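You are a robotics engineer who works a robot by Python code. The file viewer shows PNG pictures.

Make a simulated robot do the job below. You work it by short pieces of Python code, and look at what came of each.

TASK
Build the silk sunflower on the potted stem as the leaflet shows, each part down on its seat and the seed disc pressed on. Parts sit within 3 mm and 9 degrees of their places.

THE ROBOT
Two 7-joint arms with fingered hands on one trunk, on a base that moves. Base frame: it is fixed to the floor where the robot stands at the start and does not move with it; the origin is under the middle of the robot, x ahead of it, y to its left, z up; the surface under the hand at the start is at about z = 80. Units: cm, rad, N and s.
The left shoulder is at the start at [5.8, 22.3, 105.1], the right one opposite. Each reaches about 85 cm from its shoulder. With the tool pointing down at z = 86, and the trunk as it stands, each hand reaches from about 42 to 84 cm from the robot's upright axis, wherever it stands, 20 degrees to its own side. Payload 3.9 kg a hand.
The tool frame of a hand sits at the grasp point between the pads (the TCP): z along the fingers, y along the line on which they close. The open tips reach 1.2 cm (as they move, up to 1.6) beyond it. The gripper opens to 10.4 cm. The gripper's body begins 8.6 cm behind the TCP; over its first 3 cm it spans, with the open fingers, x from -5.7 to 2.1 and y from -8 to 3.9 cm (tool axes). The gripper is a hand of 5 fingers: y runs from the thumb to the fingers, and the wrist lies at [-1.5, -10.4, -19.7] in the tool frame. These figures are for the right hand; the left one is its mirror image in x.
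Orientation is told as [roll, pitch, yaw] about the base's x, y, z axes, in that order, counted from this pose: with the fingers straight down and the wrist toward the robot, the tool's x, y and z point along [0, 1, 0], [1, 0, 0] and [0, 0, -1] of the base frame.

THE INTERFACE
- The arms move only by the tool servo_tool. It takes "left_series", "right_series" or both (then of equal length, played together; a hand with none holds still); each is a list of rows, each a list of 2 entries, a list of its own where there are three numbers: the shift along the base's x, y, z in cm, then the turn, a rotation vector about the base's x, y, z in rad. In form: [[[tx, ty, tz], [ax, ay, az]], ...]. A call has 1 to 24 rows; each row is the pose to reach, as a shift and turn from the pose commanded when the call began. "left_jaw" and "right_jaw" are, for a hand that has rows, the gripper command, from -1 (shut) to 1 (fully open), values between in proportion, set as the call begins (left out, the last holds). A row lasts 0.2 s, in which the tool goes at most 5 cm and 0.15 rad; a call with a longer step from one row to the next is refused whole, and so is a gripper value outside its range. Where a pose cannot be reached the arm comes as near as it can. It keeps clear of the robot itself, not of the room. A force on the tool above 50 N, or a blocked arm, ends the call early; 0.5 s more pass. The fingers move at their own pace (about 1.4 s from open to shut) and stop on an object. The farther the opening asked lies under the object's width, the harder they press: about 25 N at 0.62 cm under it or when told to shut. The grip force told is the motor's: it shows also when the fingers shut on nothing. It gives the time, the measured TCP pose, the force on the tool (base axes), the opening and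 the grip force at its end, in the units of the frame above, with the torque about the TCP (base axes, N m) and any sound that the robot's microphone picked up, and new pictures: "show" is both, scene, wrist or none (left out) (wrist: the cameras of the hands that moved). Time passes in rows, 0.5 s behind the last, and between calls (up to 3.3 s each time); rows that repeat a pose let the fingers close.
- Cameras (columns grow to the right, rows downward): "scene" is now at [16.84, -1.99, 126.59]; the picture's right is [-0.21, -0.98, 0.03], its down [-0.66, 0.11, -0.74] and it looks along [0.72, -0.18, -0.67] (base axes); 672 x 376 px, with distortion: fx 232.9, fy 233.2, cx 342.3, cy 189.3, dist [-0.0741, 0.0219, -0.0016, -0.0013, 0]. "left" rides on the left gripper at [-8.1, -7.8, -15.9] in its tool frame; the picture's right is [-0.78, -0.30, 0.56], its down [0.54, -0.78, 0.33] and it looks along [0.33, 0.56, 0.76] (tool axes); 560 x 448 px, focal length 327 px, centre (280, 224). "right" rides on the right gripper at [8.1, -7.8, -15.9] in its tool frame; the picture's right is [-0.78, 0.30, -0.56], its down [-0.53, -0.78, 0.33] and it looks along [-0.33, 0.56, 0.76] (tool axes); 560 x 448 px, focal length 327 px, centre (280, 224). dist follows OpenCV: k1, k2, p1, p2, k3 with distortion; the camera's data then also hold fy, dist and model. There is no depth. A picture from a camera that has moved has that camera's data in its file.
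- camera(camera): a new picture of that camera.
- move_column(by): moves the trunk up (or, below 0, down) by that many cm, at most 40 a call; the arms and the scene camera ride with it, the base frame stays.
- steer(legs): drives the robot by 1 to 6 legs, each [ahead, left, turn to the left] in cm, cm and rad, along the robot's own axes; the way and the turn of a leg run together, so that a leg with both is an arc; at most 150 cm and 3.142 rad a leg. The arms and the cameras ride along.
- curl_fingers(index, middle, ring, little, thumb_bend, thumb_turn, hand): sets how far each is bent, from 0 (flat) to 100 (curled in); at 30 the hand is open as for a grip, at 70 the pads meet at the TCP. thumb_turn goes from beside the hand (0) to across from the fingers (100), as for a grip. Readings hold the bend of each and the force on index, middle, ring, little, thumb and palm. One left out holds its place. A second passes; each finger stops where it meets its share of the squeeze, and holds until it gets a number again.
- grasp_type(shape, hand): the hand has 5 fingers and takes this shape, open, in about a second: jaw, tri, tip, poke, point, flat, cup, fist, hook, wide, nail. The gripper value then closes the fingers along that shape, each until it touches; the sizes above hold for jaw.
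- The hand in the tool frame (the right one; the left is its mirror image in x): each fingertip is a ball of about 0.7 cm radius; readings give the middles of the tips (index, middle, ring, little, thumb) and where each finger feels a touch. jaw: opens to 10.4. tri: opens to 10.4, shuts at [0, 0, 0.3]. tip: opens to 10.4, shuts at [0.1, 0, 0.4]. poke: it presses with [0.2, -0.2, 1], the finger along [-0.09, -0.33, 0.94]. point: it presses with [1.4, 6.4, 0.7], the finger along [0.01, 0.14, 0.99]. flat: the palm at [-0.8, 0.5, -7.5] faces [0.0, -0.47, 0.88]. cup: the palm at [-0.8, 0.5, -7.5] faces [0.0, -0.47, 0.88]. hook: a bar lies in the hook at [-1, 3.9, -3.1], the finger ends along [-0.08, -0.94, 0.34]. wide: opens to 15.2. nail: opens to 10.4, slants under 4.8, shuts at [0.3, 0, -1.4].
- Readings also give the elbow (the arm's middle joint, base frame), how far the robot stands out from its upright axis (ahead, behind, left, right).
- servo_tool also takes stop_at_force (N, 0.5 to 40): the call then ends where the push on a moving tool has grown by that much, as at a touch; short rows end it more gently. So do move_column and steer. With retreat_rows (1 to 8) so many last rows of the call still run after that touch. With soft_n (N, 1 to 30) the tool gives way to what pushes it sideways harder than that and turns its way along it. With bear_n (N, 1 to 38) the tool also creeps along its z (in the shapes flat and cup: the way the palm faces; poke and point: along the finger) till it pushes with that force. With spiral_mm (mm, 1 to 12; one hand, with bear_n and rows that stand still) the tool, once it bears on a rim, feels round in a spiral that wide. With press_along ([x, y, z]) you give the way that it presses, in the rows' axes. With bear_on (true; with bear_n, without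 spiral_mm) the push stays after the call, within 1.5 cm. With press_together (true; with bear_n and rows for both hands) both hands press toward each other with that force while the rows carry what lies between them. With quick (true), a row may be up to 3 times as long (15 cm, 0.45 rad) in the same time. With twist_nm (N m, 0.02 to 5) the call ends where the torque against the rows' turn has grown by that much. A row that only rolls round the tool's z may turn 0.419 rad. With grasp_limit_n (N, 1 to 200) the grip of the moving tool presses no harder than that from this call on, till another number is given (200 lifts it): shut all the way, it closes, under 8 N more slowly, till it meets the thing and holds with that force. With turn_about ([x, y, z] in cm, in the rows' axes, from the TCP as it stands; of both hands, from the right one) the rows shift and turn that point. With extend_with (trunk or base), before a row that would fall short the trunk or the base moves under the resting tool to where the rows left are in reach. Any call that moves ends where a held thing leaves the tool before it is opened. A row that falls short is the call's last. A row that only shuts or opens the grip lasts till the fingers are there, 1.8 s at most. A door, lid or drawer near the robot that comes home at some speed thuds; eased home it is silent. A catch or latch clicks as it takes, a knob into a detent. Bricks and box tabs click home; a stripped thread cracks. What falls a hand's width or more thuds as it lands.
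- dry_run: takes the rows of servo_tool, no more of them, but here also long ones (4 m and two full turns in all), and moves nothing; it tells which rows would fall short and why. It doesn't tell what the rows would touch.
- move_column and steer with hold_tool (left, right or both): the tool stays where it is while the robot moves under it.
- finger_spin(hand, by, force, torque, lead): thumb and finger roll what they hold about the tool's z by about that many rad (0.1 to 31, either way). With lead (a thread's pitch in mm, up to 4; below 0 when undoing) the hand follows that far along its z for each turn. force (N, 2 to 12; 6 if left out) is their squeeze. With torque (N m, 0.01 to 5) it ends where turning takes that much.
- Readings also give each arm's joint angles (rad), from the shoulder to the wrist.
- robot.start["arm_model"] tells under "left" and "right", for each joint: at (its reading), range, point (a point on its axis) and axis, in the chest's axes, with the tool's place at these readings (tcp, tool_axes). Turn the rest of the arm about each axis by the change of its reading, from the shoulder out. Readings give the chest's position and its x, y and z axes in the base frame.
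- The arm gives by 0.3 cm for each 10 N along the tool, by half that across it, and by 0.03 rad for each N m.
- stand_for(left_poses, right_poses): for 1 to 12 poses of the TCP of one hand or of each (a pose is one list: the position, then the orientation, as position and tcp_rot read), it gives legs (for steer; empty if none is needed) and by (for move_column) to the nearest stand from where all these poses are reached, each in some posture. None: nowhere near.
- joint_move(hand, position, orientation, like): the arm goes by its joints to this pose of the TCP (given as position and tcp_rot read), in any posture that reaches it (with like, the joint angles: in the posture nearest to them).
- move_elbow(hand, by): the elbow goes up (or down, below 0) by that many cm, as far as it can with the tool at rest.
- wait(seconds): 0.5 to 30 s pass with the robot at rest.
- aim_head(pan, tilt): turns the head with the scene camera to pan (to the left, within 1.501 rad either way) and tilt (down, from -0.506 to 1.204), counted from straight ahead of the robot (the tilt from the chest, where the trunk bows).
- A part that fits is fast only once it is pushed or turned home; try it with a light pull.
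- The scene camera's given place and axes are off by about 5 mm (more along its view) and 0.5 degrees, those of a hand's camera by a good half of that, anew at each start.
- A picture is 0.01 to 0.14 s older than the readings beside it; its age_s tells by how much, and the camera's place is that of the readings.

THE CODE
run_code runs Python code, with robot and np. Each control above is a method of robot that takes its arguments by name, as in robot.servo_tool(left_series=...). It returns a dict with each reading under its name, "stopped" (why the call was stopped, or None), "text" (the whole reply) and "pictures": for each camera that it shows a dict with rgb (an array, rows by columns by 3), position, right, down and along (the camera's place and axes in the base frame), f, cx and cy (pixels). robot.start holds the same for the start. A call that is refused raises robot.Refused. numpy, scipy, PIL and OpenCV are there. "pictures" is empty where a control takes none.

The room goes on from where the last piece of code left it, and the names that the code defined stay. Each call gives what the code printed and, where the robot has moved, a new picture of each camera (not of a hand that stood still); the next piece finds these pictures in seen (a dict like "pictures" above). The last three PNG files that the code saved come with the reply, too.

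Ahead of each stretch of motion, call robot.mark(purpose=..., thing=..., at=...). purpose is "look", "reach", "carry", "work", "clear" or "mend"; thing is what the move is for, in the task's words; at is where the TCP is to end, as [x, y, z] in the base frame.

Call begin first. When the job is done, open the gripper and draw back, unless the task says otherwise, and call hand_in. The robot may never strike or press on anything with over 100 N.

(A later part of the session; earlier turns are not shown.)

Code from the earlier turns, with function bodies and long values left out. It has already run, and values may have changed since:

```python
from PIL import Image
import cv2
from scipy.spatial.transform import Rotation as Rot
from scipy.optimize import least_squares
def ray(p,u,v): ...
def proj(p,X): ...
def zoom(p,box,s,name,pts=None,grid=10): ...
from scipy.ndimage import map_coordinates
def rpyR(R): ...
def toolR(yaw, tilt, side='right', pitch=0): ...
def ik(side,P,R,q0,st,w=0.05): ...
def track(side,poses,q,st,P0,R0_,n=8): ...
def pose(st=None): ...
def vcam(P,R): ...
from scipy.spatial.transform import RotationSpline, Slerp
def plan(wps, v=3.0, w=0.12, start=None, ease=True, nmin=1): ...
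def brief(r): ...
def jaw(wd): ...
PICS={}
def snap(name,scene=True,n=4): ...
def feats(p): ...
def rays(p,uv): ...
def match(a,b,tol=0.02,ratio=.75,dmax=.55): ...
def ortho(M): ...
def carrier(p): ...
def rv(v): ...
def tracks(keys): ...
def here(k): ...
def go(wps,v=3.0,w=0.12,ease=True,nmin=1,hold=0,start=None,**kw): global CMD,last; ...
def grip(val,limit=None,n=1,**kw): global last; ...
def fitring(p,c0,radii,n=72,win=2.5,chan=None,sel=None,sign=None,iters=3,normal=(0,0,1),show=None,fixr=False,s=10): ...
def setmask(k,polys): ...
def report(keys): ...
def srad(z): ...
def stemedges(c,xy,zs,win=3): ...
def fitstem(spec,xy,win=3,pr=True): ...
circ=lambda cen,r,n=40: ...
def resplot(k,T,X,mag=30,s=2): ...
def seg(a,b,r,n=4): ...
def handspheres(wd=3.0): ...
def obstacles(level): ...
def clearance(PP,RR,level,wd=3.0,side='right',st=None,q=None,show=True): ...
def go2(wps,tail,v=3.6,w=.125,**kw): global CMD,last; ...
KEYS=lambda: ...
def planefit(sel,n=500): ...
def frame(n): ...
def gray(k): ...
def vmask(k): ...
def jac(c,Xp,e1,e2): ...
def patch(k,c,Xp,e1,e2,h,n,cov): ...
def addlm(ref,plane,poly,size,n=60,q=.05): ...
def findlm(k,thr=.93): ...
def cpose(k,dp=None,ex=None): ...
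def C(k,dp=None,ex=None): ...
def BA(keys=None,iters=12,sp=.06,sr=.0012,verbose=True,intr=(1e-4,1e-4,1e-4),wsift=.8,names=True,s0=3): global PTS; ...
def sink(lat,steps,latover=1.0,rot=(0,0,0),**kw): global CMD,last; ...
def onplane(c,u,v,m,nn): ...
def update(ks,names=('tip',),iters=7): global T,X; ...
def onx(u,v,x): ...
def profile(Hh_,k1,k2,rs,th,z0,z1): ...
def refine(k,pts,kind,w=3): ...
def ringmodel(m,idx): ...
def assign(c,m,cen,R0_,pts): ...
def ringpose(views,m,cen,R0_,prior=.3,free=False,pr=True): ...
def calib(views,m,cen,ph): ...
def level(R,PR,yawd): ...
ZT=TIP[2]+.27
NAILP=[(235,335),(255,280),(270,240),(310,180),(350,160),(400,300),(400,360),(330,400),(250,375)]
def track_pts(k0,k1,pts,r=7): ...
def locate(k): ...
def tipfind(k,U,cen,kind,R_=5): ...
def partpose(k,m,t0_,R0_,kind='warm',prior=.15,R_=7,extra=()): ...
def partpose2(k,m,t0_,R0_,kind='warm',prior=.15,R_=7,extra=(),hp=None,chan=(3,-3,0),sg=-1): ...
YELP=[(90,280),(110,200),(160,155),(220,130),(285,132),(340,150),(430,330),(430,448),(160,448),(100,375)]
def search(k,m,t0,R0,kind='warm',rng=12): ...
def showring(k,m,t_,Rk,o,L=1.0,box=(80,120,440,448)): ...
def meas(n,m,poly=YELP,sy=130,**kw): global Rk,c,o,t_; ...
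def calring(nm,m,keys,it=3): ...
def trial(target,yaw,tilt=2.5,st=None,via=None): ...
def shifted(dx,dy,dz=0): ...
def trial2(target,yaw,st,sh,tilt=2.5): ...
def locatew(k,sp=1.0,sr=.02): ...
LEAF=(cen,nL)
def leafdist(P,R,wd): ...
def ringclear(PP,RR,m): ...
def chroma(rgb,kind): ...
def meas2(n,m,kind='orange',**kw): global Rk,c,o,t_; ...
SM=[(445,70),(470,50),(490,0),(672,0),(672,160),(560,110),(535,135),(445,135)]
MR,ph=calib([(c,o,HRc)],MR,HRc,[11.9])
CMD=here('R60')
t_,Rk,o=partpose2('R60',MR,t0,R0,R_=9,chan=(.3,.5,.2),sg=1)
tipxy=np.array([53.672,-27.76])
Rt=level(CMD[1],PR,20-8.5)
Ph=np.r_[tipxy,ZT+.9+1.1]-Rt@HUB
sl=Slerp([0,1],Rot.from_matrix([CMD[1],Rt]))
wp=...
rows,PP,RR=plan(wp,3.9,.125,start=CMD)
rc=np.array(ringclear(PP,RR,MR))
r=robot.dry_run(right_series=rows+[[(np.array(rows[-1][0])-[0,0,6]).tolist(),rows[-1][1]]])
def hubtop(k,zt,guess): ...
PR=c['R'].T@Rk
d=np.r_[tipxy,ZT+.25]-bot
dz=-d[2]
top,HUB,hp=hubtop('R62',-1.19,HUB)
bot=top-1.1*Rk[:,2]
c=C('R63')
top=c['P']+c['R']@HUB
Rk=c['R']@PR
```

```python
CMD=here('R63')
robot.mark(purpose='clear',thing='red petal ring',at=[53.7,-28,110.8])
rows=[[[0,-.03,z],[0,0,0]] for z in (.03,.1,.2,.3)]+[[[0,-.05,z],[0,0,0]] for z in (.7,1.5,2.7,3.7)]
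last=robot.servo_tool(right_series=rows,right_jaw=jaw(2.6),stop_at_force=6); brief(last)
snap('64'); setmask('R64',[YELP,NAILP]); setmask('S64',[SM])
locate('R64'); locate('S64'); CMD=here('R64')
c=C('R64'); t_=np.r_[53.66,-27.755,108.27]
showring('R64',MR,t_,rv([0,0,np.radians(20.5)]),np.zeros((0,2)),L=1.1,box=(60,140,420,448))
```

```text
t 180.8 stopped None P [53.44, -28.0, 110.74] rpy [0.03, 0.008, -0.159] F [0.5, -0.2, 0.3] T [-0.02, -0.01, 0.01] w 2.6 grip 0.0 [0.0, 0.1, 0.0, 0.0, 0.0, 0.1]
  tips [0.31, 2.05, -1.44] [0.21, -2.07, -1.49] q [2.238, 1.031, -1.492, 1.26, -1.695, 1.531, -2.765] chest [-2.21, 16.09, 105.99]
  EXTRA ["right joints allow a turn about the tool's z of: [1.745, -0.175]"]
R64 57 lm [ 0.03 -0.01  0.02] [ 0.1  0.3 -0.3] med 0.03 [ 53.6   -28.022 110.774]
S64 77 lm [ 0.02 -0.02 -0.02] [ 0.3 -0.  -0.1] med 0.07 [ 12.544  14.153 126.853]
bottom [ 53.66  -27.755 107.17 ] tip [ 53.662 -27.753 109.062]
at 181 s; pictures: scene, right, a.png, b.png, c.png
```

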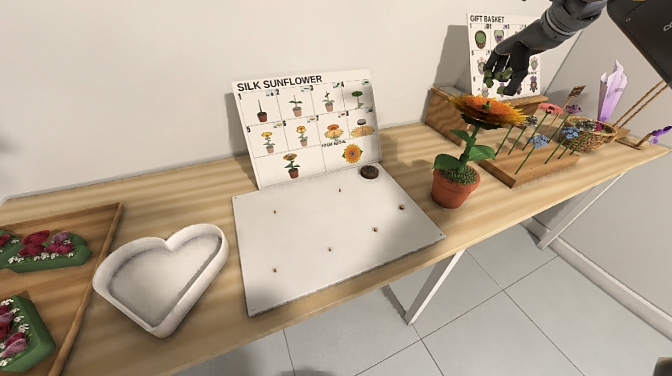

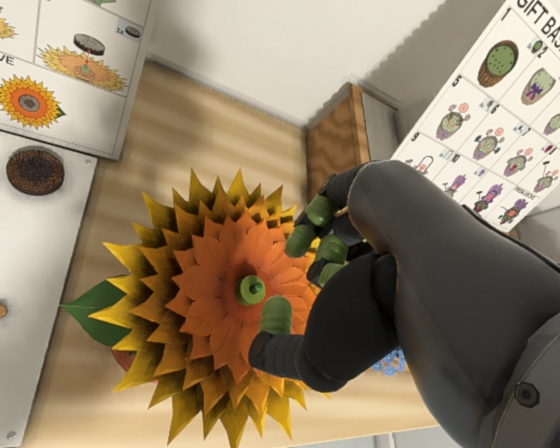

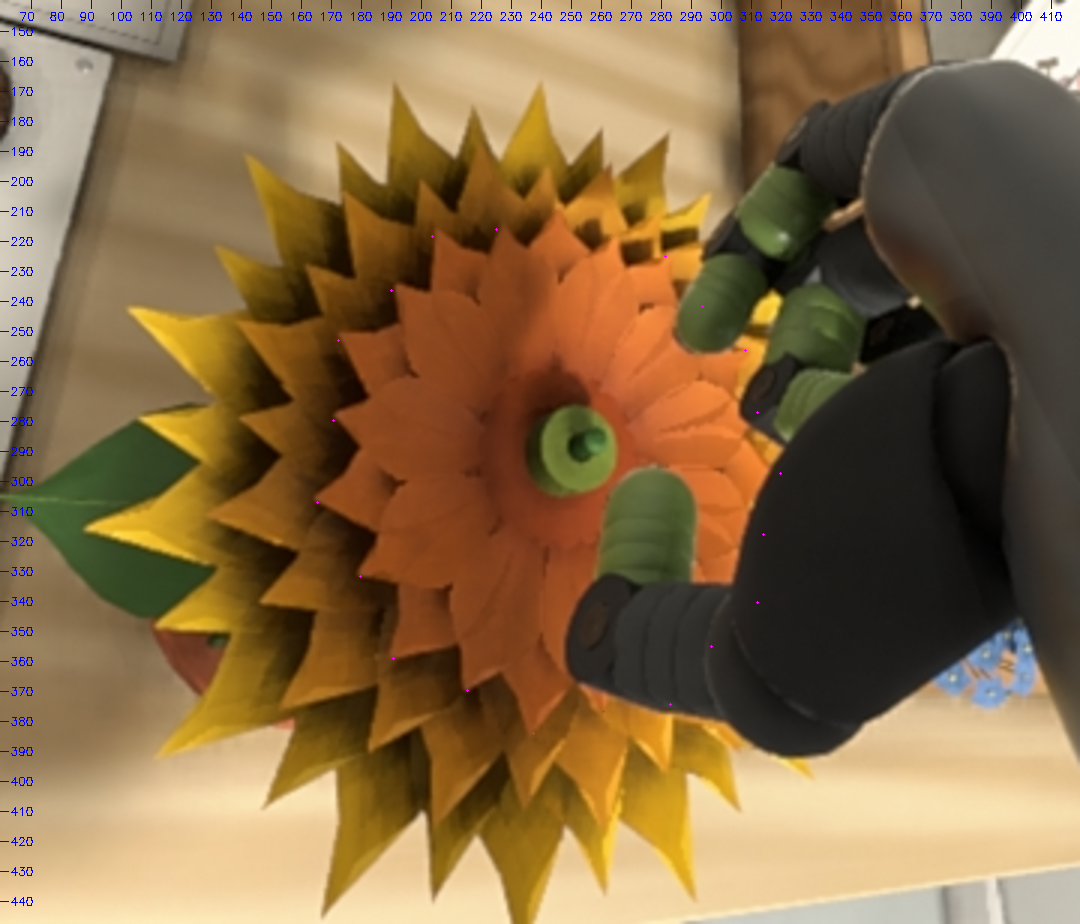

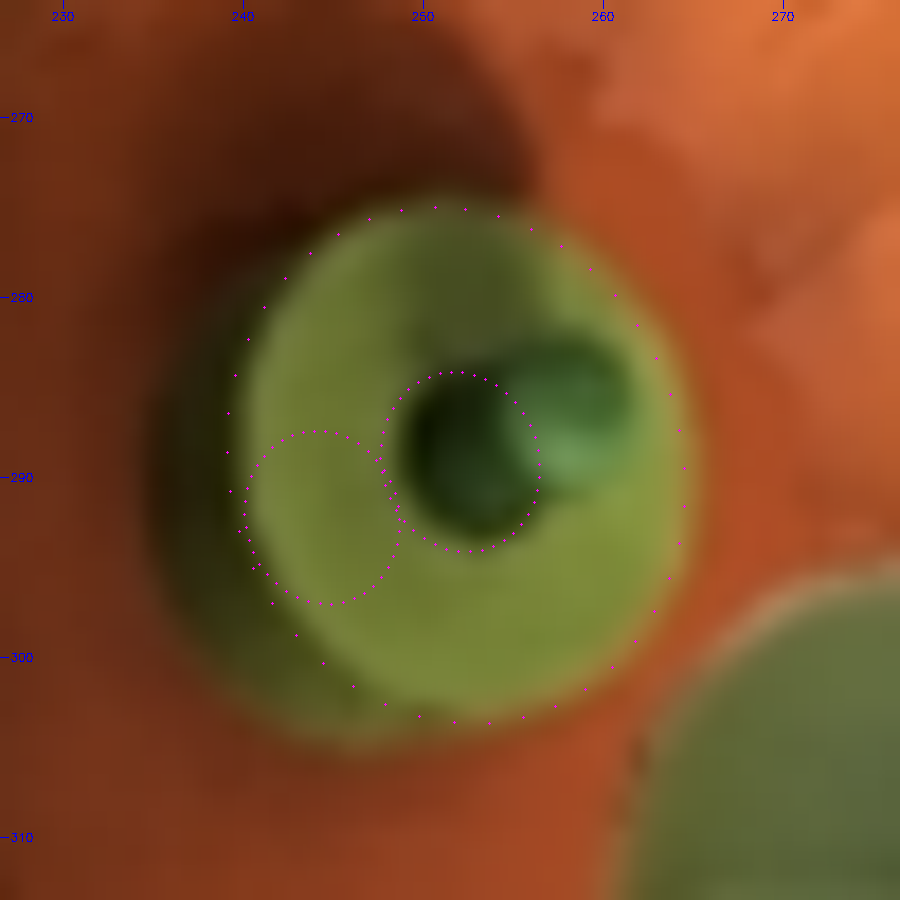

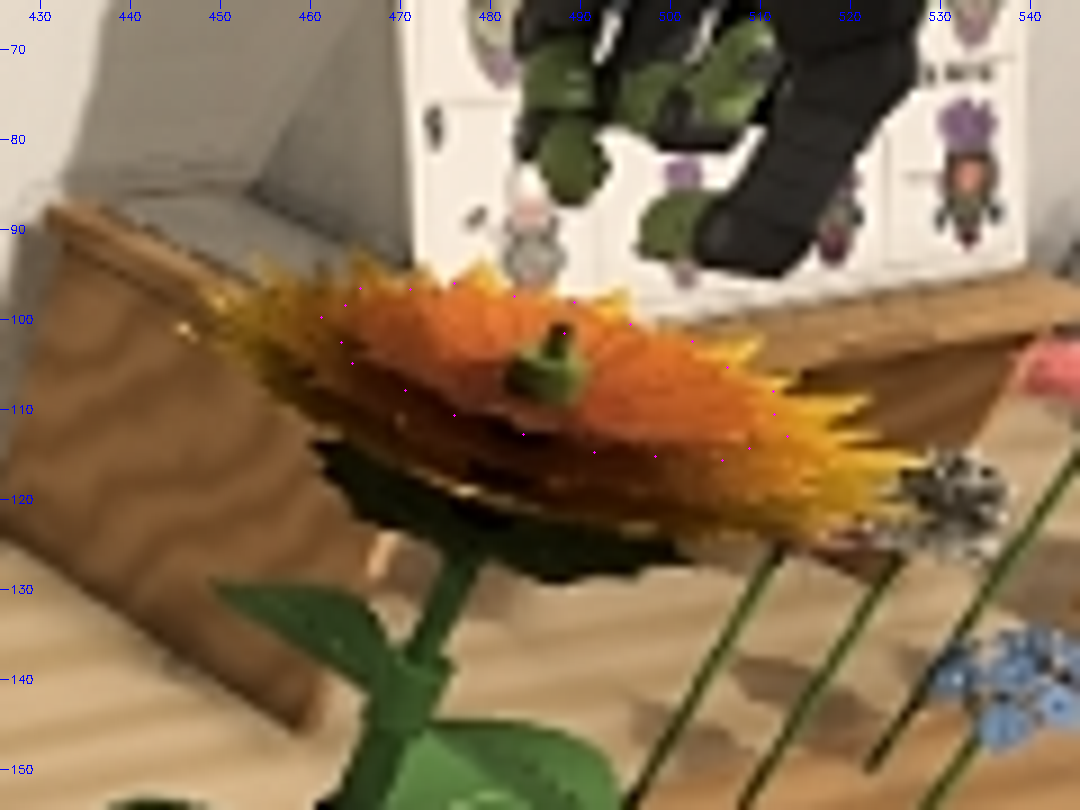

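```python
D0=np.array([67.2,-7.7,82.3]); cand=[]
for k in PICS:
    if k[0]!='R': continue
    ck=C(k); u=proj(ck,D0); v=D0-ck['position']; d=v@ck['along']
    if d>0 and 15<u[0]<545 and 15<u[1]<433 and vmask(k)[int(u[1]),int(u[0])]: cand.append((k,u.round(0).tolist(),round(d,1),round(np.degrees(np.arcsin(-v[2]/np.linalg.norm(v)))),round(np.degrees(np.arctan2(v[1],v[0])))))
print(cand)
def sheet(keys,X,half=4.2,size=330,pts=None,name='a.png',cols=3):
    ims=[]
    for k in keys:
        ck=C(k); u=proj(ck,X); R_=half*ck['f']/((X-ck['position'])@ck['along'])*1.15; s=size/(2*R_)
        M=np.array([[s,0,size/2-s*u[0]],[0,s,size/2-s*u[1]]]); im=cv2.warpAffine(np.clip((PICS[k]['rgb']/255.)**.6*255,0,255).astype(np.uint8),M,(size,size),flags=cv2.INTER_CUBIC)
        if pts is not None:
            for a,b in proj(ck,pts): cv2.circle(im,(int(round(s*(a-u[0])+size/2)),int(round(s*(b-u[1])+size/2))),1,(0,255,255),-1)
        cv2.putText(im,k,(5,18),0,.6,(255,0,0),2); ims.append(im)
    while len(ims)%cols: ims.append(np.zeros_like(ims[0]))
    Image.fromarray(np.vstack([np.hstack(ims[i:i+cols]) for i in range(0,len(ims),cols)])).save(name)
sheet(['R10','R11','R12','R9','R60','R57','R45','R44','R63'],D0,size=400)
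```

```text
[('R0', [27.0, 142.0], np.float64(40.6), 59, 38), ('R1', [105.0, 189.0], np.float64(39.1), 60, 3), ('R2', [52.0, 236.0], np.float64(24.3), 54, -12), ('R6', [200.0, 168.0], np.float64(44.8), 49, 46), ('R7', [199.0, 137.0], np.float64(39.9), 44, 46), ('R8', [214.0, 136.0], np.float64(40.5), 44, 47), ('R9', [258.0, 89.0], np.float64(33.2), 35, -17), ('R10', [261.0, 65.0], np.float64(31.1), 32, -17), ('R11', [258.0, 81.0], np.float64(32.4), 34, -17), ('R12', [153.0, 63.0], np.float64(28.3), 33, -22), ('R13', [152.0, 63.0], np.float64(28.3), 33, -22), ('R14', [21.0, 409.0], np.float64(37.3), 66, 38), ('R19', [508.0, 203.0], np.float64(35.9), 25, -30), ('R20', [489.0, 209.0], np.float64(37.3), 24, -32), ('R21', [490.0, 210.0], np.float64(37.3), 24, -32), ('R23', [493.0, 206.0], np.float64(37.2), 21, -33), ('R24', [494.0, 207.0], np.float64(37.1), 21, -33), ('R26', [28.0, 180.0], np.float64(39.9), 63, 29), ('R27', [27.0, 177.0], np.float64(39.0), 62, 29), ('R28', [26.0, 147.0], np.float64(34.1), 58, 29), ('R29', [24.0, 149.0], np.float64(34.2), 58, 29), ('R38', [95.0, 208.0], np.float64(45.5), 61, 37), ('R42', [99.0, 198.0], np.float64(42.2), 57, 37), ('R43', [99.0, 199.0], np.float64(42.2), 57, 37), ('R44', [104.0, 219.0], np.float64(46.6), 60, 37), ('R45', [221.0, 234.0], np.float64(51.5), 61, 0), ('R57', [450.0, 109.0], np.float64(45.7), 19, -50), ('R58', [468.0, 96.0], np.float64(43.8), 16, -50), ('R59', [467.0, 95.0], np.float64(43.8), 16, -49), ('R60', [448.0, 109.0], np.float64(45.9), 19, -49), ('R61', [32.0, 172.0], np.float64(39.1), 62, 29), ('R62', [35.0, 167.0], np.float64(39.0), 62, 30), ('R63', [34.0, 157.0], np.float64(37.1), 61, 30), ('R64', [35.0, 171.0], np.float64(40.0), 63, 30)]
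at 181 s; pictures: a.png
```

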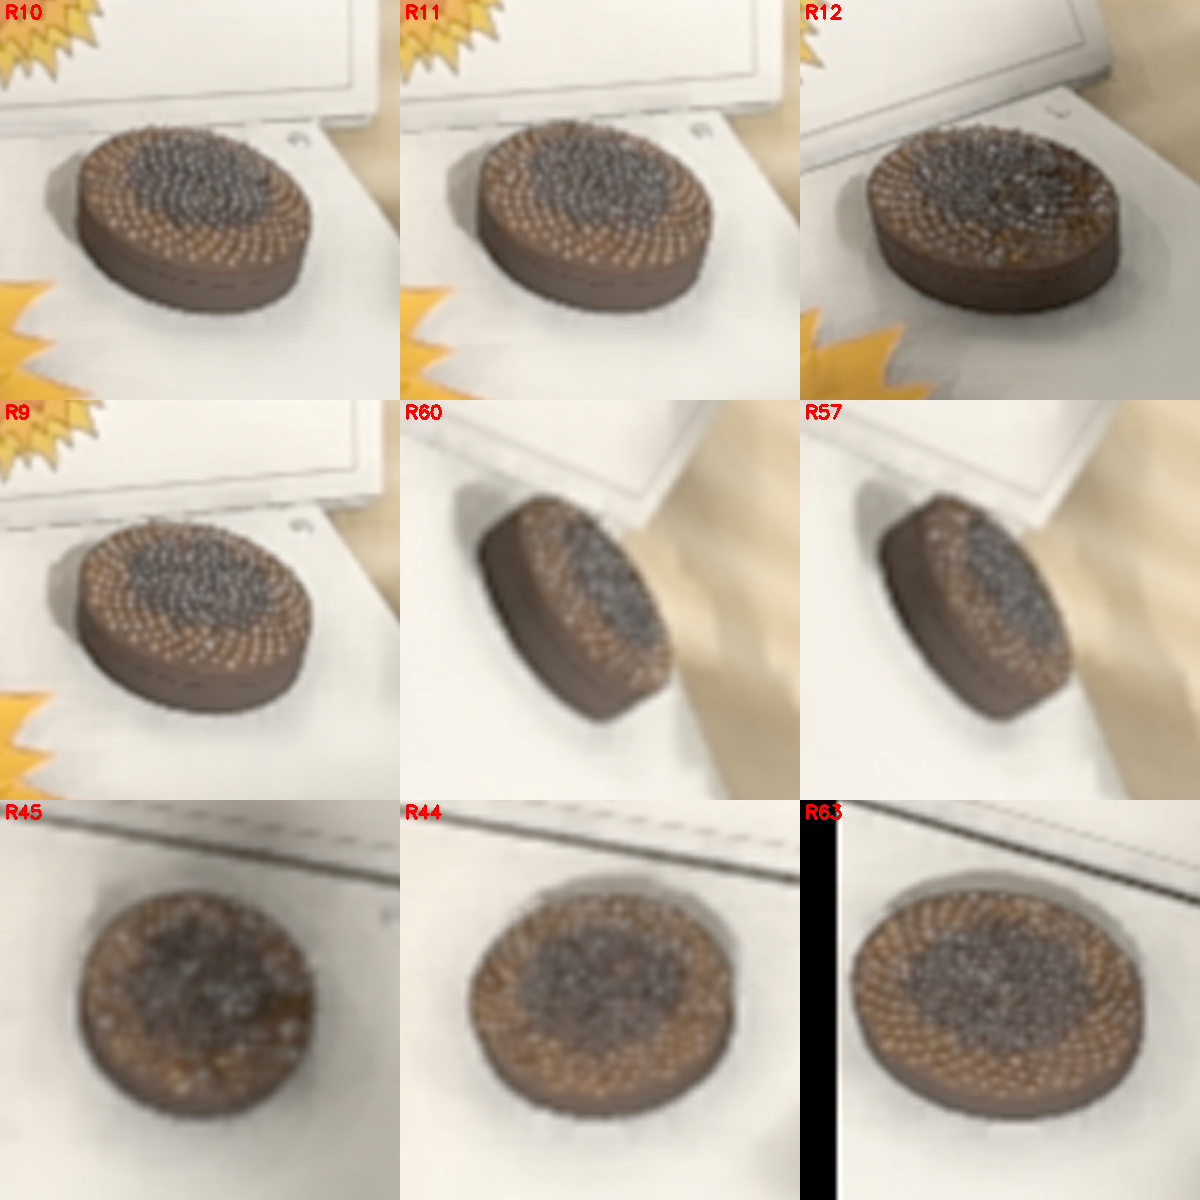

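```python
from scipy.spatial import ConvexHull
th2=np.arange(120)*2*np.pi/120; CI=np.c_[np.cos(th2),np.sin(th2),0*th2]
def discpts(r,h,dome):
    return np.vstack([CI*r,CI*r+[0,0,h]]+[CI*r*f+[0,0,h+dome*(1-f*f)] for f in (.9,.8,.65,.5,.3)])
def outline(ck,X):
    U=proj(ck,X); return U[ConvexHull(U).vertices]
def sdist(poly,pts):
    a=poly; b=np.roll(poly,-1,0); t=b-a; n=np.c_[t[:,1],-t[:,0]]; n/=np.linalg.norm(n,axis=1)[:,None]
    return ((pts[:,None]-a[None])*n[None]).sum(2).max(1)
def edgepts(k,poly,win=3,step=1.5,chan=(.3,.5,.2),mind=15,mask=None):
    g=PICS[k]['rgb'].astype(float)@np.array(chan); P=np.vstack([poly,poly[:1]]); s=np.r_[0,np.cumsum(np.linalg.norm(np.diff(P,axis=0),axis=1))]
    f=lambda t:np.c_[np.interp(t%s[-1],s,P[:,0]),np.interp(t%s[-1],s,P[:,1])]
    T=np.arange(0,s[-1],step); U=f(T); tg=f(T+1.5)-f(T-1.5); N=np.c_[tg[:,1],-tg[:,0]]; N/=np.linalg.norm(N,axis=1)[:,None]; out=[]; t=np.arange(-win,win+.01,.1)
    for u,nn in zip(U,N):
        if not(4<u[0]<g.shape[1]-4 and 4<u[1]<g.shape[0]-4): continue
        if mask is not None and not mask[int(u[1]),int(u[0])]: continue
        F=lambda t:map_coordinates(g,[u[1]+t*nn[1],u[0]+t*nn[0]],order=1); dv=F(t+.7)-F(t-.7); i=dv.argmax()
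        if i in (0,len(t)-1) or dv[i]<mind: continue
        wv=np.maximum(dv-.6*dv[i],0)*(np.abs(t-t[i])<1.5); out.append(u+nn*(wv@t)/wv.sum())
    return np.array(out)
keys=['R6','R7','R9','R10','R11','R12','R45','R57','R58','R60','R61','R63','R64','R28','R19']
x=np.array([67.2,-7.7,81.1,2.75,1.35,.4,0.])
for it in range(3):
    E={k:edgepts(k,outline(C(k),discpts(*x[3:6])+x[:3]),win=3.5 if it==0 else 2,mask=vmask(k)) for k in keys}; CK={k:C(k) for k in keys}
    s_=least_squares(lambda x:np.concatenate([sdist(outline(CK[k],discpts(*x[3:6])+x[:3]),E[k])-x[6] for k in keys if len(E[k])]+[[x[6]*3]]),x,loss='soft_l1',f_scale=.3); x=s_.x
    print(x.round(3),np.median(np.abs(s_.fun)).round(2),np.sqrt(np.diag(np.linalg.inv(s_.jac.T@s_.jac))).round(3)*.3)
DX=x.copy()
sheet(['R10','R12','R58','R60','R45','R63'],D0,size=420,pts=np.vstack([CI[::3]*x[3]+x[:3],CI[::3]*x[3]+x[:3]+[0,0,x[4]],x[:3]+[0,0,x[4]+x[5]]]))
print('dist to leaflet plane',(x[:3]-LEAF[0])@LEAF[1])
```

```text
Traceback (most recent call last):
  File "code133", line 26, in <module>
    print(x.round(3),np.median(np.abs(s_.fun)).round(2),np.sqrt(np.diag(np.linalg.inv(s_.jac.T@s_.jac))).round(3)*.3)
                                                                        ~~~~~~~~~~~~~^^^^^^^^^^^^^^^^^
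numpy.linalg.LinAlgError: Singular matrix
at 181 s; pictures: none, as the robot has not moved
```

```python
x0=np.array([67.2,-7.7,81.1,2.75,1.45,.6,0.]); x=x0.copy()
for it in range(4):
    E={k:edgepts(k,outline(C(k),discpts(*x[3:6])+x[:3]),win=3.5 if it==0 else 2,mask=vmask(k)) for k in keys}; CK={k:C(k) for k in keys}
    s_=least_squares(lambda x:np.concatenate([sdist(outline(CK[k],discpts(*x[3:6])+x[:3]),E[k])-x[6] for k in keys if len(E[k])]+[(x-x0)*[.3,.3,.3,.3,.3,1,3]]),x,loss='soft_l1',f_scale=.3); x=s_.x
    print(x.round(3),np.median(np.abs(s_.fun)).round(2),[len(E[k]) for k in keys])
DX=x.copy()
sheet(['R10','R12','R58','R60','R45','R63'],D0,size=420,pts=np.vstack([CI[::3]*x[3]+x[:3],CI[::3]*x[3]+x[:3]+[0,0,x[4]],x[:3]+[0,0,x[4]+x[5]]]))
print('dist to leaflet plane',(x[:3]-LEAF[0])@LEAF[1])
```

```text
[67.407 -7.682 81.095  2.893  1.218  0.738 -0.286] 0.15 [60, 93, 109, 117, 112, 133, 74, 75, 78, 75, 93, 103, 104, 62, 70]
[67.407 -7.682 81.095  2.894  1.218  0.738 -0.291] 0.15 [59, 94, 111, 118, 114, 135, 76, 76, 79, 76, 96, 103, 108, 67, 71]
[67.407 -7.682 81.095  2.894  1.218  0.738 -0.291] 0.15 [59, 94, 111, 118, 114, 135, 76, 76, 79, 76, 96, 103, 108, 67, 71]
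[67.407 -7.682 81.095  2.894  1.218  0.738 -0.291] 0.15 [59, 94, 111, 118, 114, 135, 76, 76, 79, 76, 96, 103, 108, 67, 71]
dist to leaflet plane 4.891413974013109
at 181 s; pictures: a.png
```

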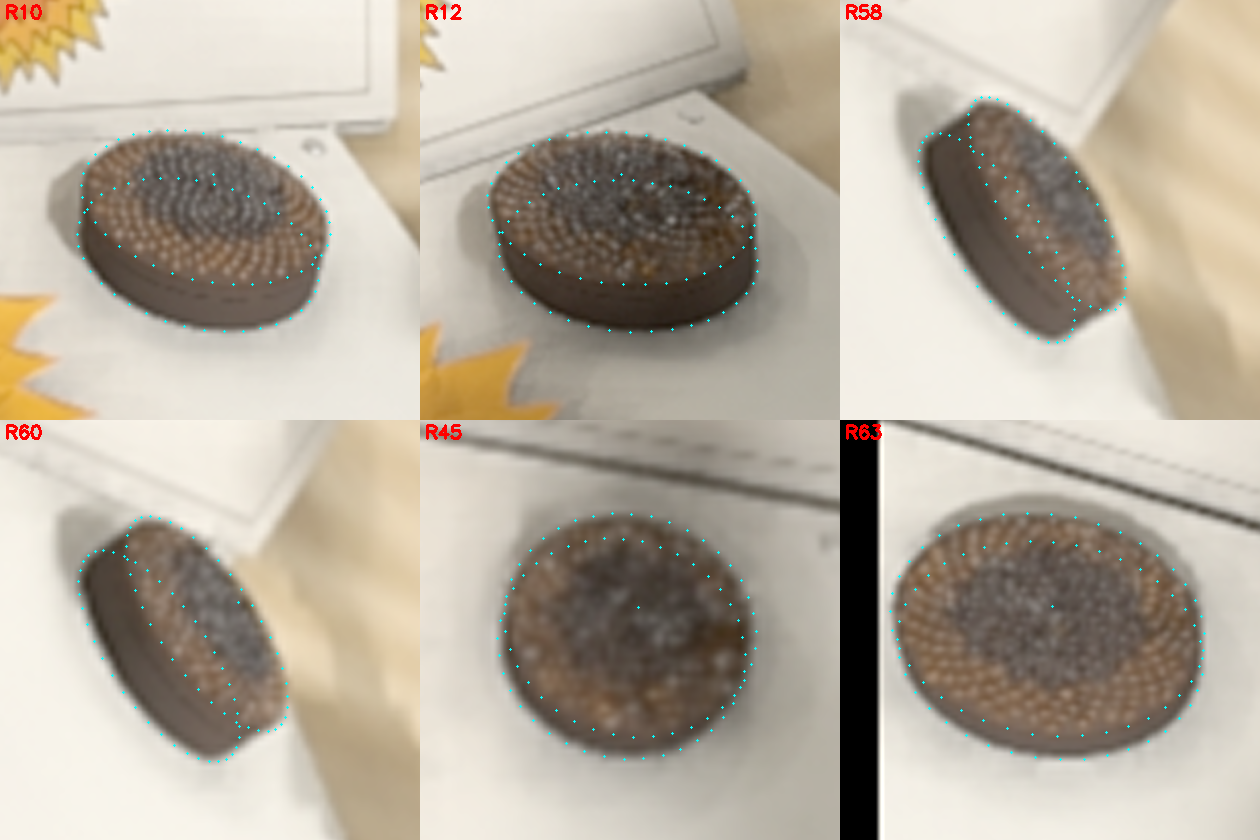

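```python
DC=DX[:3].copy()
for yw in (-45,-55,-65):
    Rd=toolR(yw,0); Pd=DC+[0,0,1.5]-Rd@np.array([-.15,0,0]); Phd=Pd+[0,0,5]
    sl=Slerp([0,1],Rot.from_matrix([CMD[1],Rd]))
    wp=[(CMD[0]+[1,2.5,1.5],sl(.1).as_matrix()),(np.array([61.5,-13,111]),sl(.7).as_matrix()),(np.array([66.5,-7.5,102]),Rd),(Phd+[0,0,3],Rd)]
    rows,PP,RR=plan(wp,3.8,.125,start=CMD); print(yw,len(rows))
    if yw==-55:
        q=clearance(PP,RR,4,wd=2.6); q=clearance([Phd,Pd],[Rd,Rd],4,wd=10,q=q); print([round(float(leafdist(p,r_,2.6)),1) for p,r_ in zip(PP,RR)],leafdist(Phd,Rd,10.4),leafdist(Pd,Rd,7.5))
    else:
        q=clearance(PP[:-3],RR[:-3],4,wd=2.6,show=False); q=clearance(list(PP[-3:])+[Phd,Pd],[Rd]*5,4,wd=10,q=q)
    r=robot.dry_run(right_series=rows+[[(np.array(rows[-1][0])-[0,0,8]).tolist(),rows[-1][1]]]); print(r['text'][:100])
```

```text
-45 13
[67.3 -7.5 95.7] [  0.   0. -45.] hand 9.5 arm 6.8 ik 0.0 [ 1.96  0.35 -1.7   0.9  -2.    1.51 -1.81] el [ 32. -15. 112.]
[67.5 -7.5 92.9] [  0.   0. -45.] hand 10.5 arm 5.9 ik 0.0 [ 1.92  0.35 -1.71  0.92 -2.02  1.47 -1.78] el [ 32. -16. 111.]
[67.5 -7.6 90.6] [  0.   0. -45.] hand 11.5 arm 5.3 ik 0.0 [ 1.88  0.36 -1.72  0.94 -2.04  1.45 -1.75] el [ 33. -16. 110.]
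[67.5 -7.6 87.6] [  0.   0. -45.] hand 12.1 arm 5.1 ik 0.0 [ 1.84  0.37 -1.73  0.95 -2.06  1.41 -1.71] el [ 33. -16. 108.]
[67.5 -7.6 82.6] [  0.   0. -45.] hand 11.8 arm 5.6 ik 0.0 [ 1.76  0.36 -1.76  0.95 -2.09  1.34 -1.66] el [ 33. -16. 106.]
every row is in reach
right fingertips at the last pose, as now bent (base frame): [[69.1, -8.7, 84.
-55 13
[ 54.3 -26.3 112.1] [  2.   0. -12.] hand 2.2 arm 14.0 ik 0.0 [ 2.25  0.97 -1.5   1.24 -1.72  1.55 -2.68] el [ 19. -32. 116.]
[ 55.3 -24.  112.3] [  1.   0. -17.] hand 3.9 arm 13.8 ik 0.0 [ 2.26  0.91 -1.52  1.24 -1.77  1.57 -2.55] el [ 20. -31. 116.]
[ 56.7 -21.2 112.1] [  1.   0. -23.] hand 2.8 arm 13.4 ik 0.0 [ 2.25  0.83 -1.55  1.23 -1.81  1.6  -2.4 ] el [ 22. -29. 117.]
[ 58.3 -18.1 111.9] [  1.   0. -29.] hand 2.6 arm 13.0 ik 0.0 [ 2.24  0.73 -1.57  1.19 -1.85  1.63 -2.25] el [ 24. -26. 118.]
[ 60.1 -15.  111.4] [  1.   0. -36.] hand 4.6 arm 12.9 ik 0.0 [ 2.23  0.6  -1.6   1.1  -1.89  1.67 -2.12] el [ 26. -23. 119.]
[ 61.9 -12.5 110.8] [  0.   0. -42.] hand 6.5 arm 12.8 ik 0.0 [ 2.21  0.48 -1.62  0.99 -1.92  1.7  -2.02] el [ 28. -20. 119.]
[ 63.8 -10.1 108.6] [  0.   0. -47.] hand 6.9 arm 12.0 ik 0.0 [ 2.17  0.38 -1.64  0.88 -1.94  1.69 -1.94] el [ 30. -16. 118.]
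[ 65.6  -8.2 105.2] [  0.   0. -51.] hand 7.4 arm 11.3 ik 0.0 [ 2.1   0.29 -1.67  0.78 -1.96  1.67 -1.86] el [ 31. -14. 117.]
[ 66.5  -7.5 101.8] [  0.   0. -55.] hand 8.2 arm 10.7 ik 0.0 [ 2.05  0.24 -1.69  0.72 -1.98  1.66 -1.79] el [ 32. -12. 115.]
[67.  -7.5 98.7] [  0.   0. -55.] hand 8.5 arm 9.3 ik 0.0 [ 2.    0.25 -1.7   0.76 -1.99  1.62 -1.75] el [ 33. -12. 114.]
[67.3 -7.5 95.7] [  0.   0. -55.] hand 9.4 arm 8.1 ik 0.0 [ 1.95  0.27 -1.71  0.78 -2.01  1.59 -1.71] el [ 33. -13. 112.]
[67.5 -7.6 92.9] [  0.   0. -55.] hand 10.7 arm 7.2 ik 0.0 [ 1.91  0.28 -1.72  0.8  -2.02  1.56 -1.67] el [ 33. -13. 111.]
[67.5 -7.6 90.6] [  0.   0. -55.] hand 11.9 arm 6.7 ik 0.0 [ 1.88  0.28 -1.73  0.82 -2.03  1.53 -1.64] el [ 33. -13. 110.]
[67.5 -7.6 87.6] [  0.   0. -55.] hand 11.7 arm 6.4 ik 0.0 [ 1.83  0.29 -1.74  0.84 -2.05  1.49 -1.61] el [ 33. -14. 108.]
[67.5 -7.6 82.6] [  0.   0. -55.] hand 11.9 arm 6.9 ik 0.0 [ 1.76  0.29 -1.76  0.83 -2.08  1.43 -1.56] el [ 33. -14. 106.]
[32.1, 31.0, 29.4, 27.4, 25.3, 23.2, 20.2, 16.8, 14.3, 12.3, 10.6, 9.0, 7.8] 5.059344576962241 3.0343910047705993
every row is in reach
right fingertips at the last pose, as now bent (base frame): [[68.9, -9.0, 84.
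-65 14
[67.3 -7.5 95.6] [  0.   0. -65.] hand 9.4 arm 9.8 ik 0.0 [ 1.94  0.17 -1.72  0.61 -2.01  1.65 -1.63] el [ 34. -10. 112.]
[67.5 -7.6 92.9] [  0.   0. -65.] hand 10.7 arm 8.9 ik 0.0 [ 1.9   0.18 -1.72  0.63 -2.02  1.62 -1.6 ] el [ 34. -10. 110.]
[67.5 -7.6 90.6] [  0.   0. -65.] hand 11.5 arm 8.4 ik 0.0 [ 1.87  0.19 -1.73  0.66 -2.03  1.6  -1.56] el [ 34. -10. 109.]
[67.5 -7.6 87.6] [  0.   0. -65.] hand 11.4 arm 8.1 ik 0.0 [ 1.82  0.2  -1.74  0.68 -2.04  1.57 -1.53] el [ 34. -11. 108.]
[67.5 -7.6 82.6] [  0.   0. -65.] hand 11.7 arm 8.7 ik 0.0 [ 1.74  0.2  -1.76  0.67 -2.06  1.5  -1.48] el [ 34. -11. 105.]
every row is in reach
right fingertips at the last pose, as now bent (base frame): [[68.6, -9.3, 84.
at 181 s; pictures: scene
```

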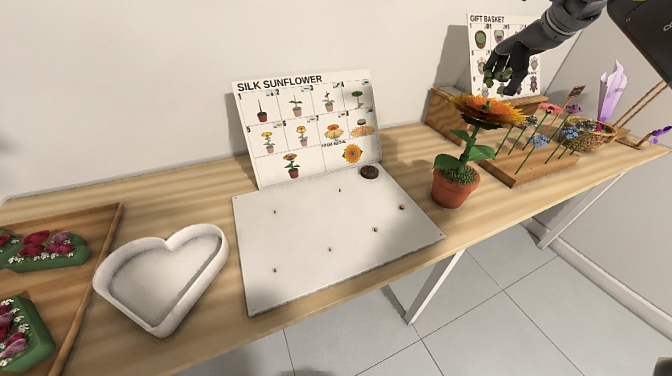

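```python
Rd=toolR(-55,0); Pd=DC+[0,0,1.5]-Rd@np.array([-.15,0,0]); Phd=Pd+[0,0,4.5]
sl=Slerp([0,1],Rot.from_matrix([CMD[1],Rd]))
wp=[(CMD[0]+[1,2.5,1.8],sl(.1).as_matrix()),(np.array([61.5,-13,111.5]),sl(.7).as_matrix()),(np.array([66.5,-7.5,102]),Rd),(Phd+[0,0,3],Rd)]
robot.mark(purpose='reach',thing='seed disc',at=Pd.round(1).tolist())
go2(wp,[1.5,.9,.6],v=3.8,w=.125,right_jaw=jaw(7.5)); print('elbow',last['right_elbow'])
last=robot.grasp_type(shape='tri',hand='right'); brief(last); print(last['right_fingertips'])
snap('65'); PICS['S65']['skip']=True
Image.fromarray(PICS['R65']['rgb'].astype(np.uint8)).resize((1120,896),Image.BICUBIC).save('a.png')
```

```text
t 185.3 stopped None P [67.5, -7.42, 87.15] rpy [-0.003, -0.007, -0.962] F [0.5, -0.4, 0.6] T [0.0, 0.06, -0.03] w 7.63 grip 0.1 [0.1, 0.0, 0.0, 0.1, 0.0, 0.0]
  tips [0.02, 4.44, 0.39] [0.03, -4.59, 0.3] q [1.831, 0.298, -1.74, 0.864, -2.061, 1.501, -1.588] chest [-2.07, 16.15, 105.85]
  EXTRA ["right joints allow a turn about the tool's z of: [0.349, -1.222]"]
  cmd [67.53  -7.596 87.095] [ 0.    0.   -0.96]
elbow [33.63, -13.96, 108.19]
t 186.2 stopped None P [67.51, -7.44, 87.16] rpy [-0.003, -0.007, -0.962] F [0.1, 0.6, 0.3] T [-0.01, -0.03, 0.02] w 9.36 grip 0.0 [0.0, 0.0, 0.0, 0.0, 0.1, 0.0]
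  tips [0.78, 5.79, 0.3] [0.01, -5.87, 0.15] q [1.833, 0.298, -1.74, 0.864, -2.061, 1.501, -1.588] chest [-2.07, 16.15, 105.85]
[[0.78, 5.79, 0.3], [-0.94, 5.26, 0.42], [-2.49, -0.66, -5.61], [-3.6, -0.84, -6.26], [0.01, -5.87, 0.15]]
at 187 s; pictures: scene, right, a.png
```

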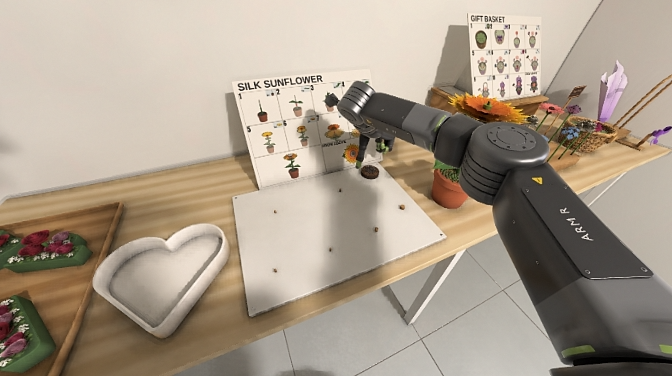

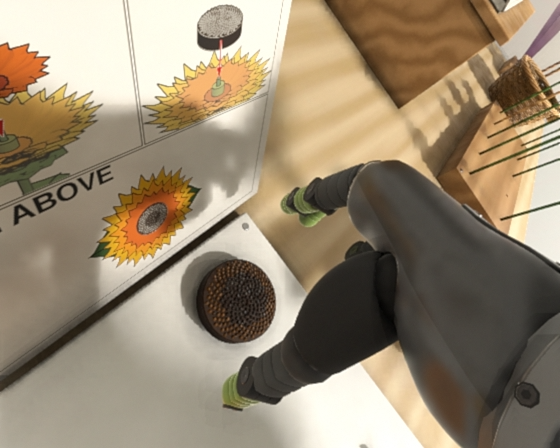

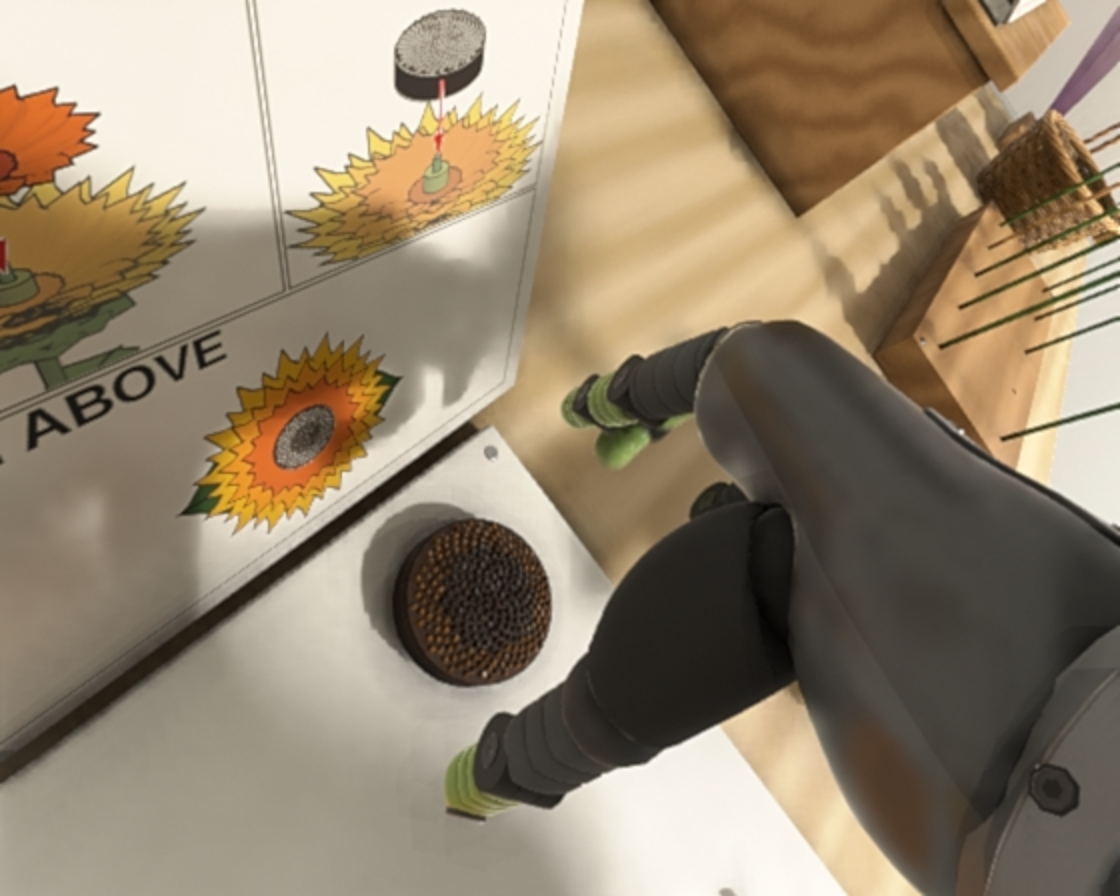

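```python
TRIP=[(275,185),(350,160),(400,170),(400,330),(300,400),(215,415),(215,365),(275,330),(300,270),(275,235)]
setmask('R65',[TRIP]); locate('R65'); c=C('R65')
def discfit(k,cen,R=np.eye(3),mask=None,rot=False,win=3,prior=.3,fixz=False,mind=15,show='b.png',chan=(.3,.5,.2)):
    ck=C(k); B=discpts(*DX[3:6]); x=np.zeros(5)
    def model(x): return (B@(rv([x[3],x[4],0])@R).T)+cen+x[:3]
    for it in range(3):
        E=edgepts(k,outline(ck,model(x)),win=win if it==0 else 1.8,mask=mask,mind=mind,chan=chan)
        s_=least_squares(lambda x:np.r_[sdist(outline(ck,model(x)),E)-DX[6],x*np.r_[.3/prior,.3/prior,100 if fixz else .3/prior,[6 if rot else 1000]*2]],x,loss='soft_l1',f_scale=.3); x=s_.x
    cen=cen+x[:3]; R=rv([x[3],x[4],0])@R
    print(k,'disc bottom',cen,'axis',R[:,2],'n',len(E),'med',np.median(np.abs(s_.fun[:len(E)])).round(2),'in tool',ck['R'].T@(cen-ck['P']),ck['R'].T@R[:,2])
    if show:
        u=proj(ck,cen+R[:,2]*.8).astype(int); p=dict(rgb=np.clip((PICS[k]['rgb']/255.)**.7*255,0,255).astype(np.uint8))
        im=zoom(p,(u[0]-70,u[1]-70,u[0]+70,u[1]+70),7,None,pts=E)
        for a,b in proj(ck,np.vstack([CI[::2]*DX[3],CI[::2]*DX[3]+[0,0,DX[4]],[[0,0,DX[4]+DX[5]]]])@R.T+cen): cv2.circle(im,(int((a-u[0]+70.5)*7),int((b-u[1]+70.5)*7)),1,(0,255,255),-1)
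        Image.fromarray(im).save(show)
    return cen,R
cen,_=discfit('R65',DC,fixz=True); cen2,_=discfit('R65',DC,show=None)
```

```text
R65 5 lm [0.04 0.07 0.  ] [0.8 0.5 0.5] med 0.25 [67.652 -7.459 87.094]
R65 disc bottom [67.43  -7.67  81.071] axis [ 0. -0.  1.] n 172 med 0.16 in tool [-0.283  0.013  6.025] [-0.003  0.006 -1.   ]
R65 disc bottom [67.422 -7.702 81.005] axis [ 0. -0.  1.] n 174 med 0.11 in tool [-0.308  0.034  6.091] [-0.003  0.005 -1.   ]
at 187 s; pictures: b.png
```

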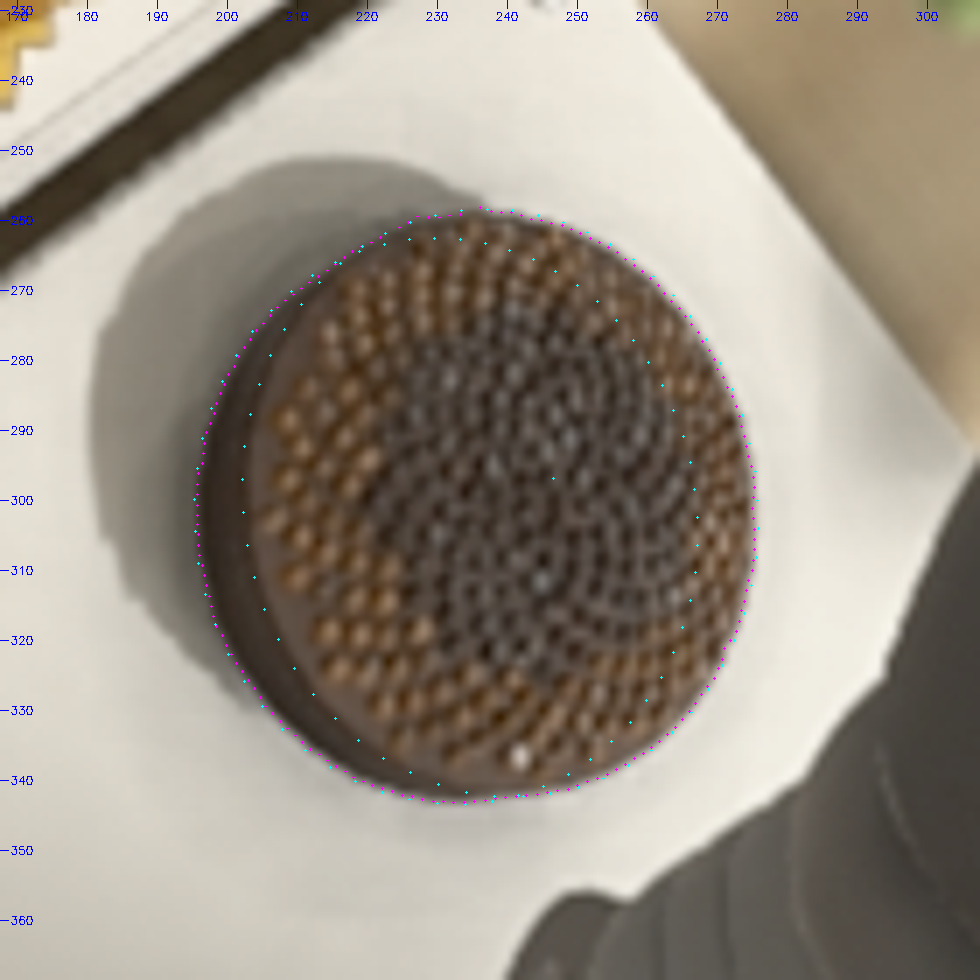

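```python
CMD=here('R65'); d=cen-c['R']@np.array([-.06,-.03,1.5])-c['P']; print(d)
sink(d[:2],[.4,.6,.6,.6,.55,.5,.45,.35,.25,.15],latover=1.6,right_jaw=jaw(7.0),stop_at_force=2.5); print(last['right_fingertips'])
snap('66',scene=False); setmask('R66',[TRIP]); locate('R66'); c=C('R66')
Image.fromarray(PICS['R66']['rgb'].astype(np.uint8)).resize((1120,896),Image.BICUBIC).save('a.png')
cen,_=discfit('R66',cen,fixz=True)
```

```text
[-0.156 -0.192 -4.524]
t 191.0 stopped None P [67.36, -7.71, 82.76] rpy [-0.003, -0.007, -0.962] F [-0.4, 0.8, 0.6] T [0.03, 0.0, -0.01] w 7.2 grip 0.1 [0.0, 0.1, 0.0, 0.1, 0.1, 0.0]
  tips [0.74, 4.23, 0.34] [-0.04, -4.37, 0.33] q [1.766, 0.309, -1.761, 0.881, -2.087, 1.447, -1.538] chest [-2.07, 16.15, 105.85]
  EXTRA ["right joints allow a turn about the tool's z of: [0.349, -1.222]"]
  moved [-0.15 -0.27 -4.4 ] asked [-0.1562685907233572, -0.19184152264498255, -4.45]
[[0.74, 4.23, 0.34], [-0.73, 4.29, 0.41], [-2.49, -0.66, -5.61], [-3.6, -0.84, -6.26], [-0.04, -4.37, 0.33]]
R66 5 lm [ 0.04  0.01 -0.09] [-0.2  0.3  0.1] med 0.36 [67.462 -7.73  82.67 ]
R66 disc bottom [67.45  -7.725 80.967] axis [ 0. -0.  1.] n 170 med 0.13 in tool [-0.001 -0.022  1.703] [-0.004  0.007 -1.   ]
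at 191 s; pictures: scene, right, a.png, b.png
```

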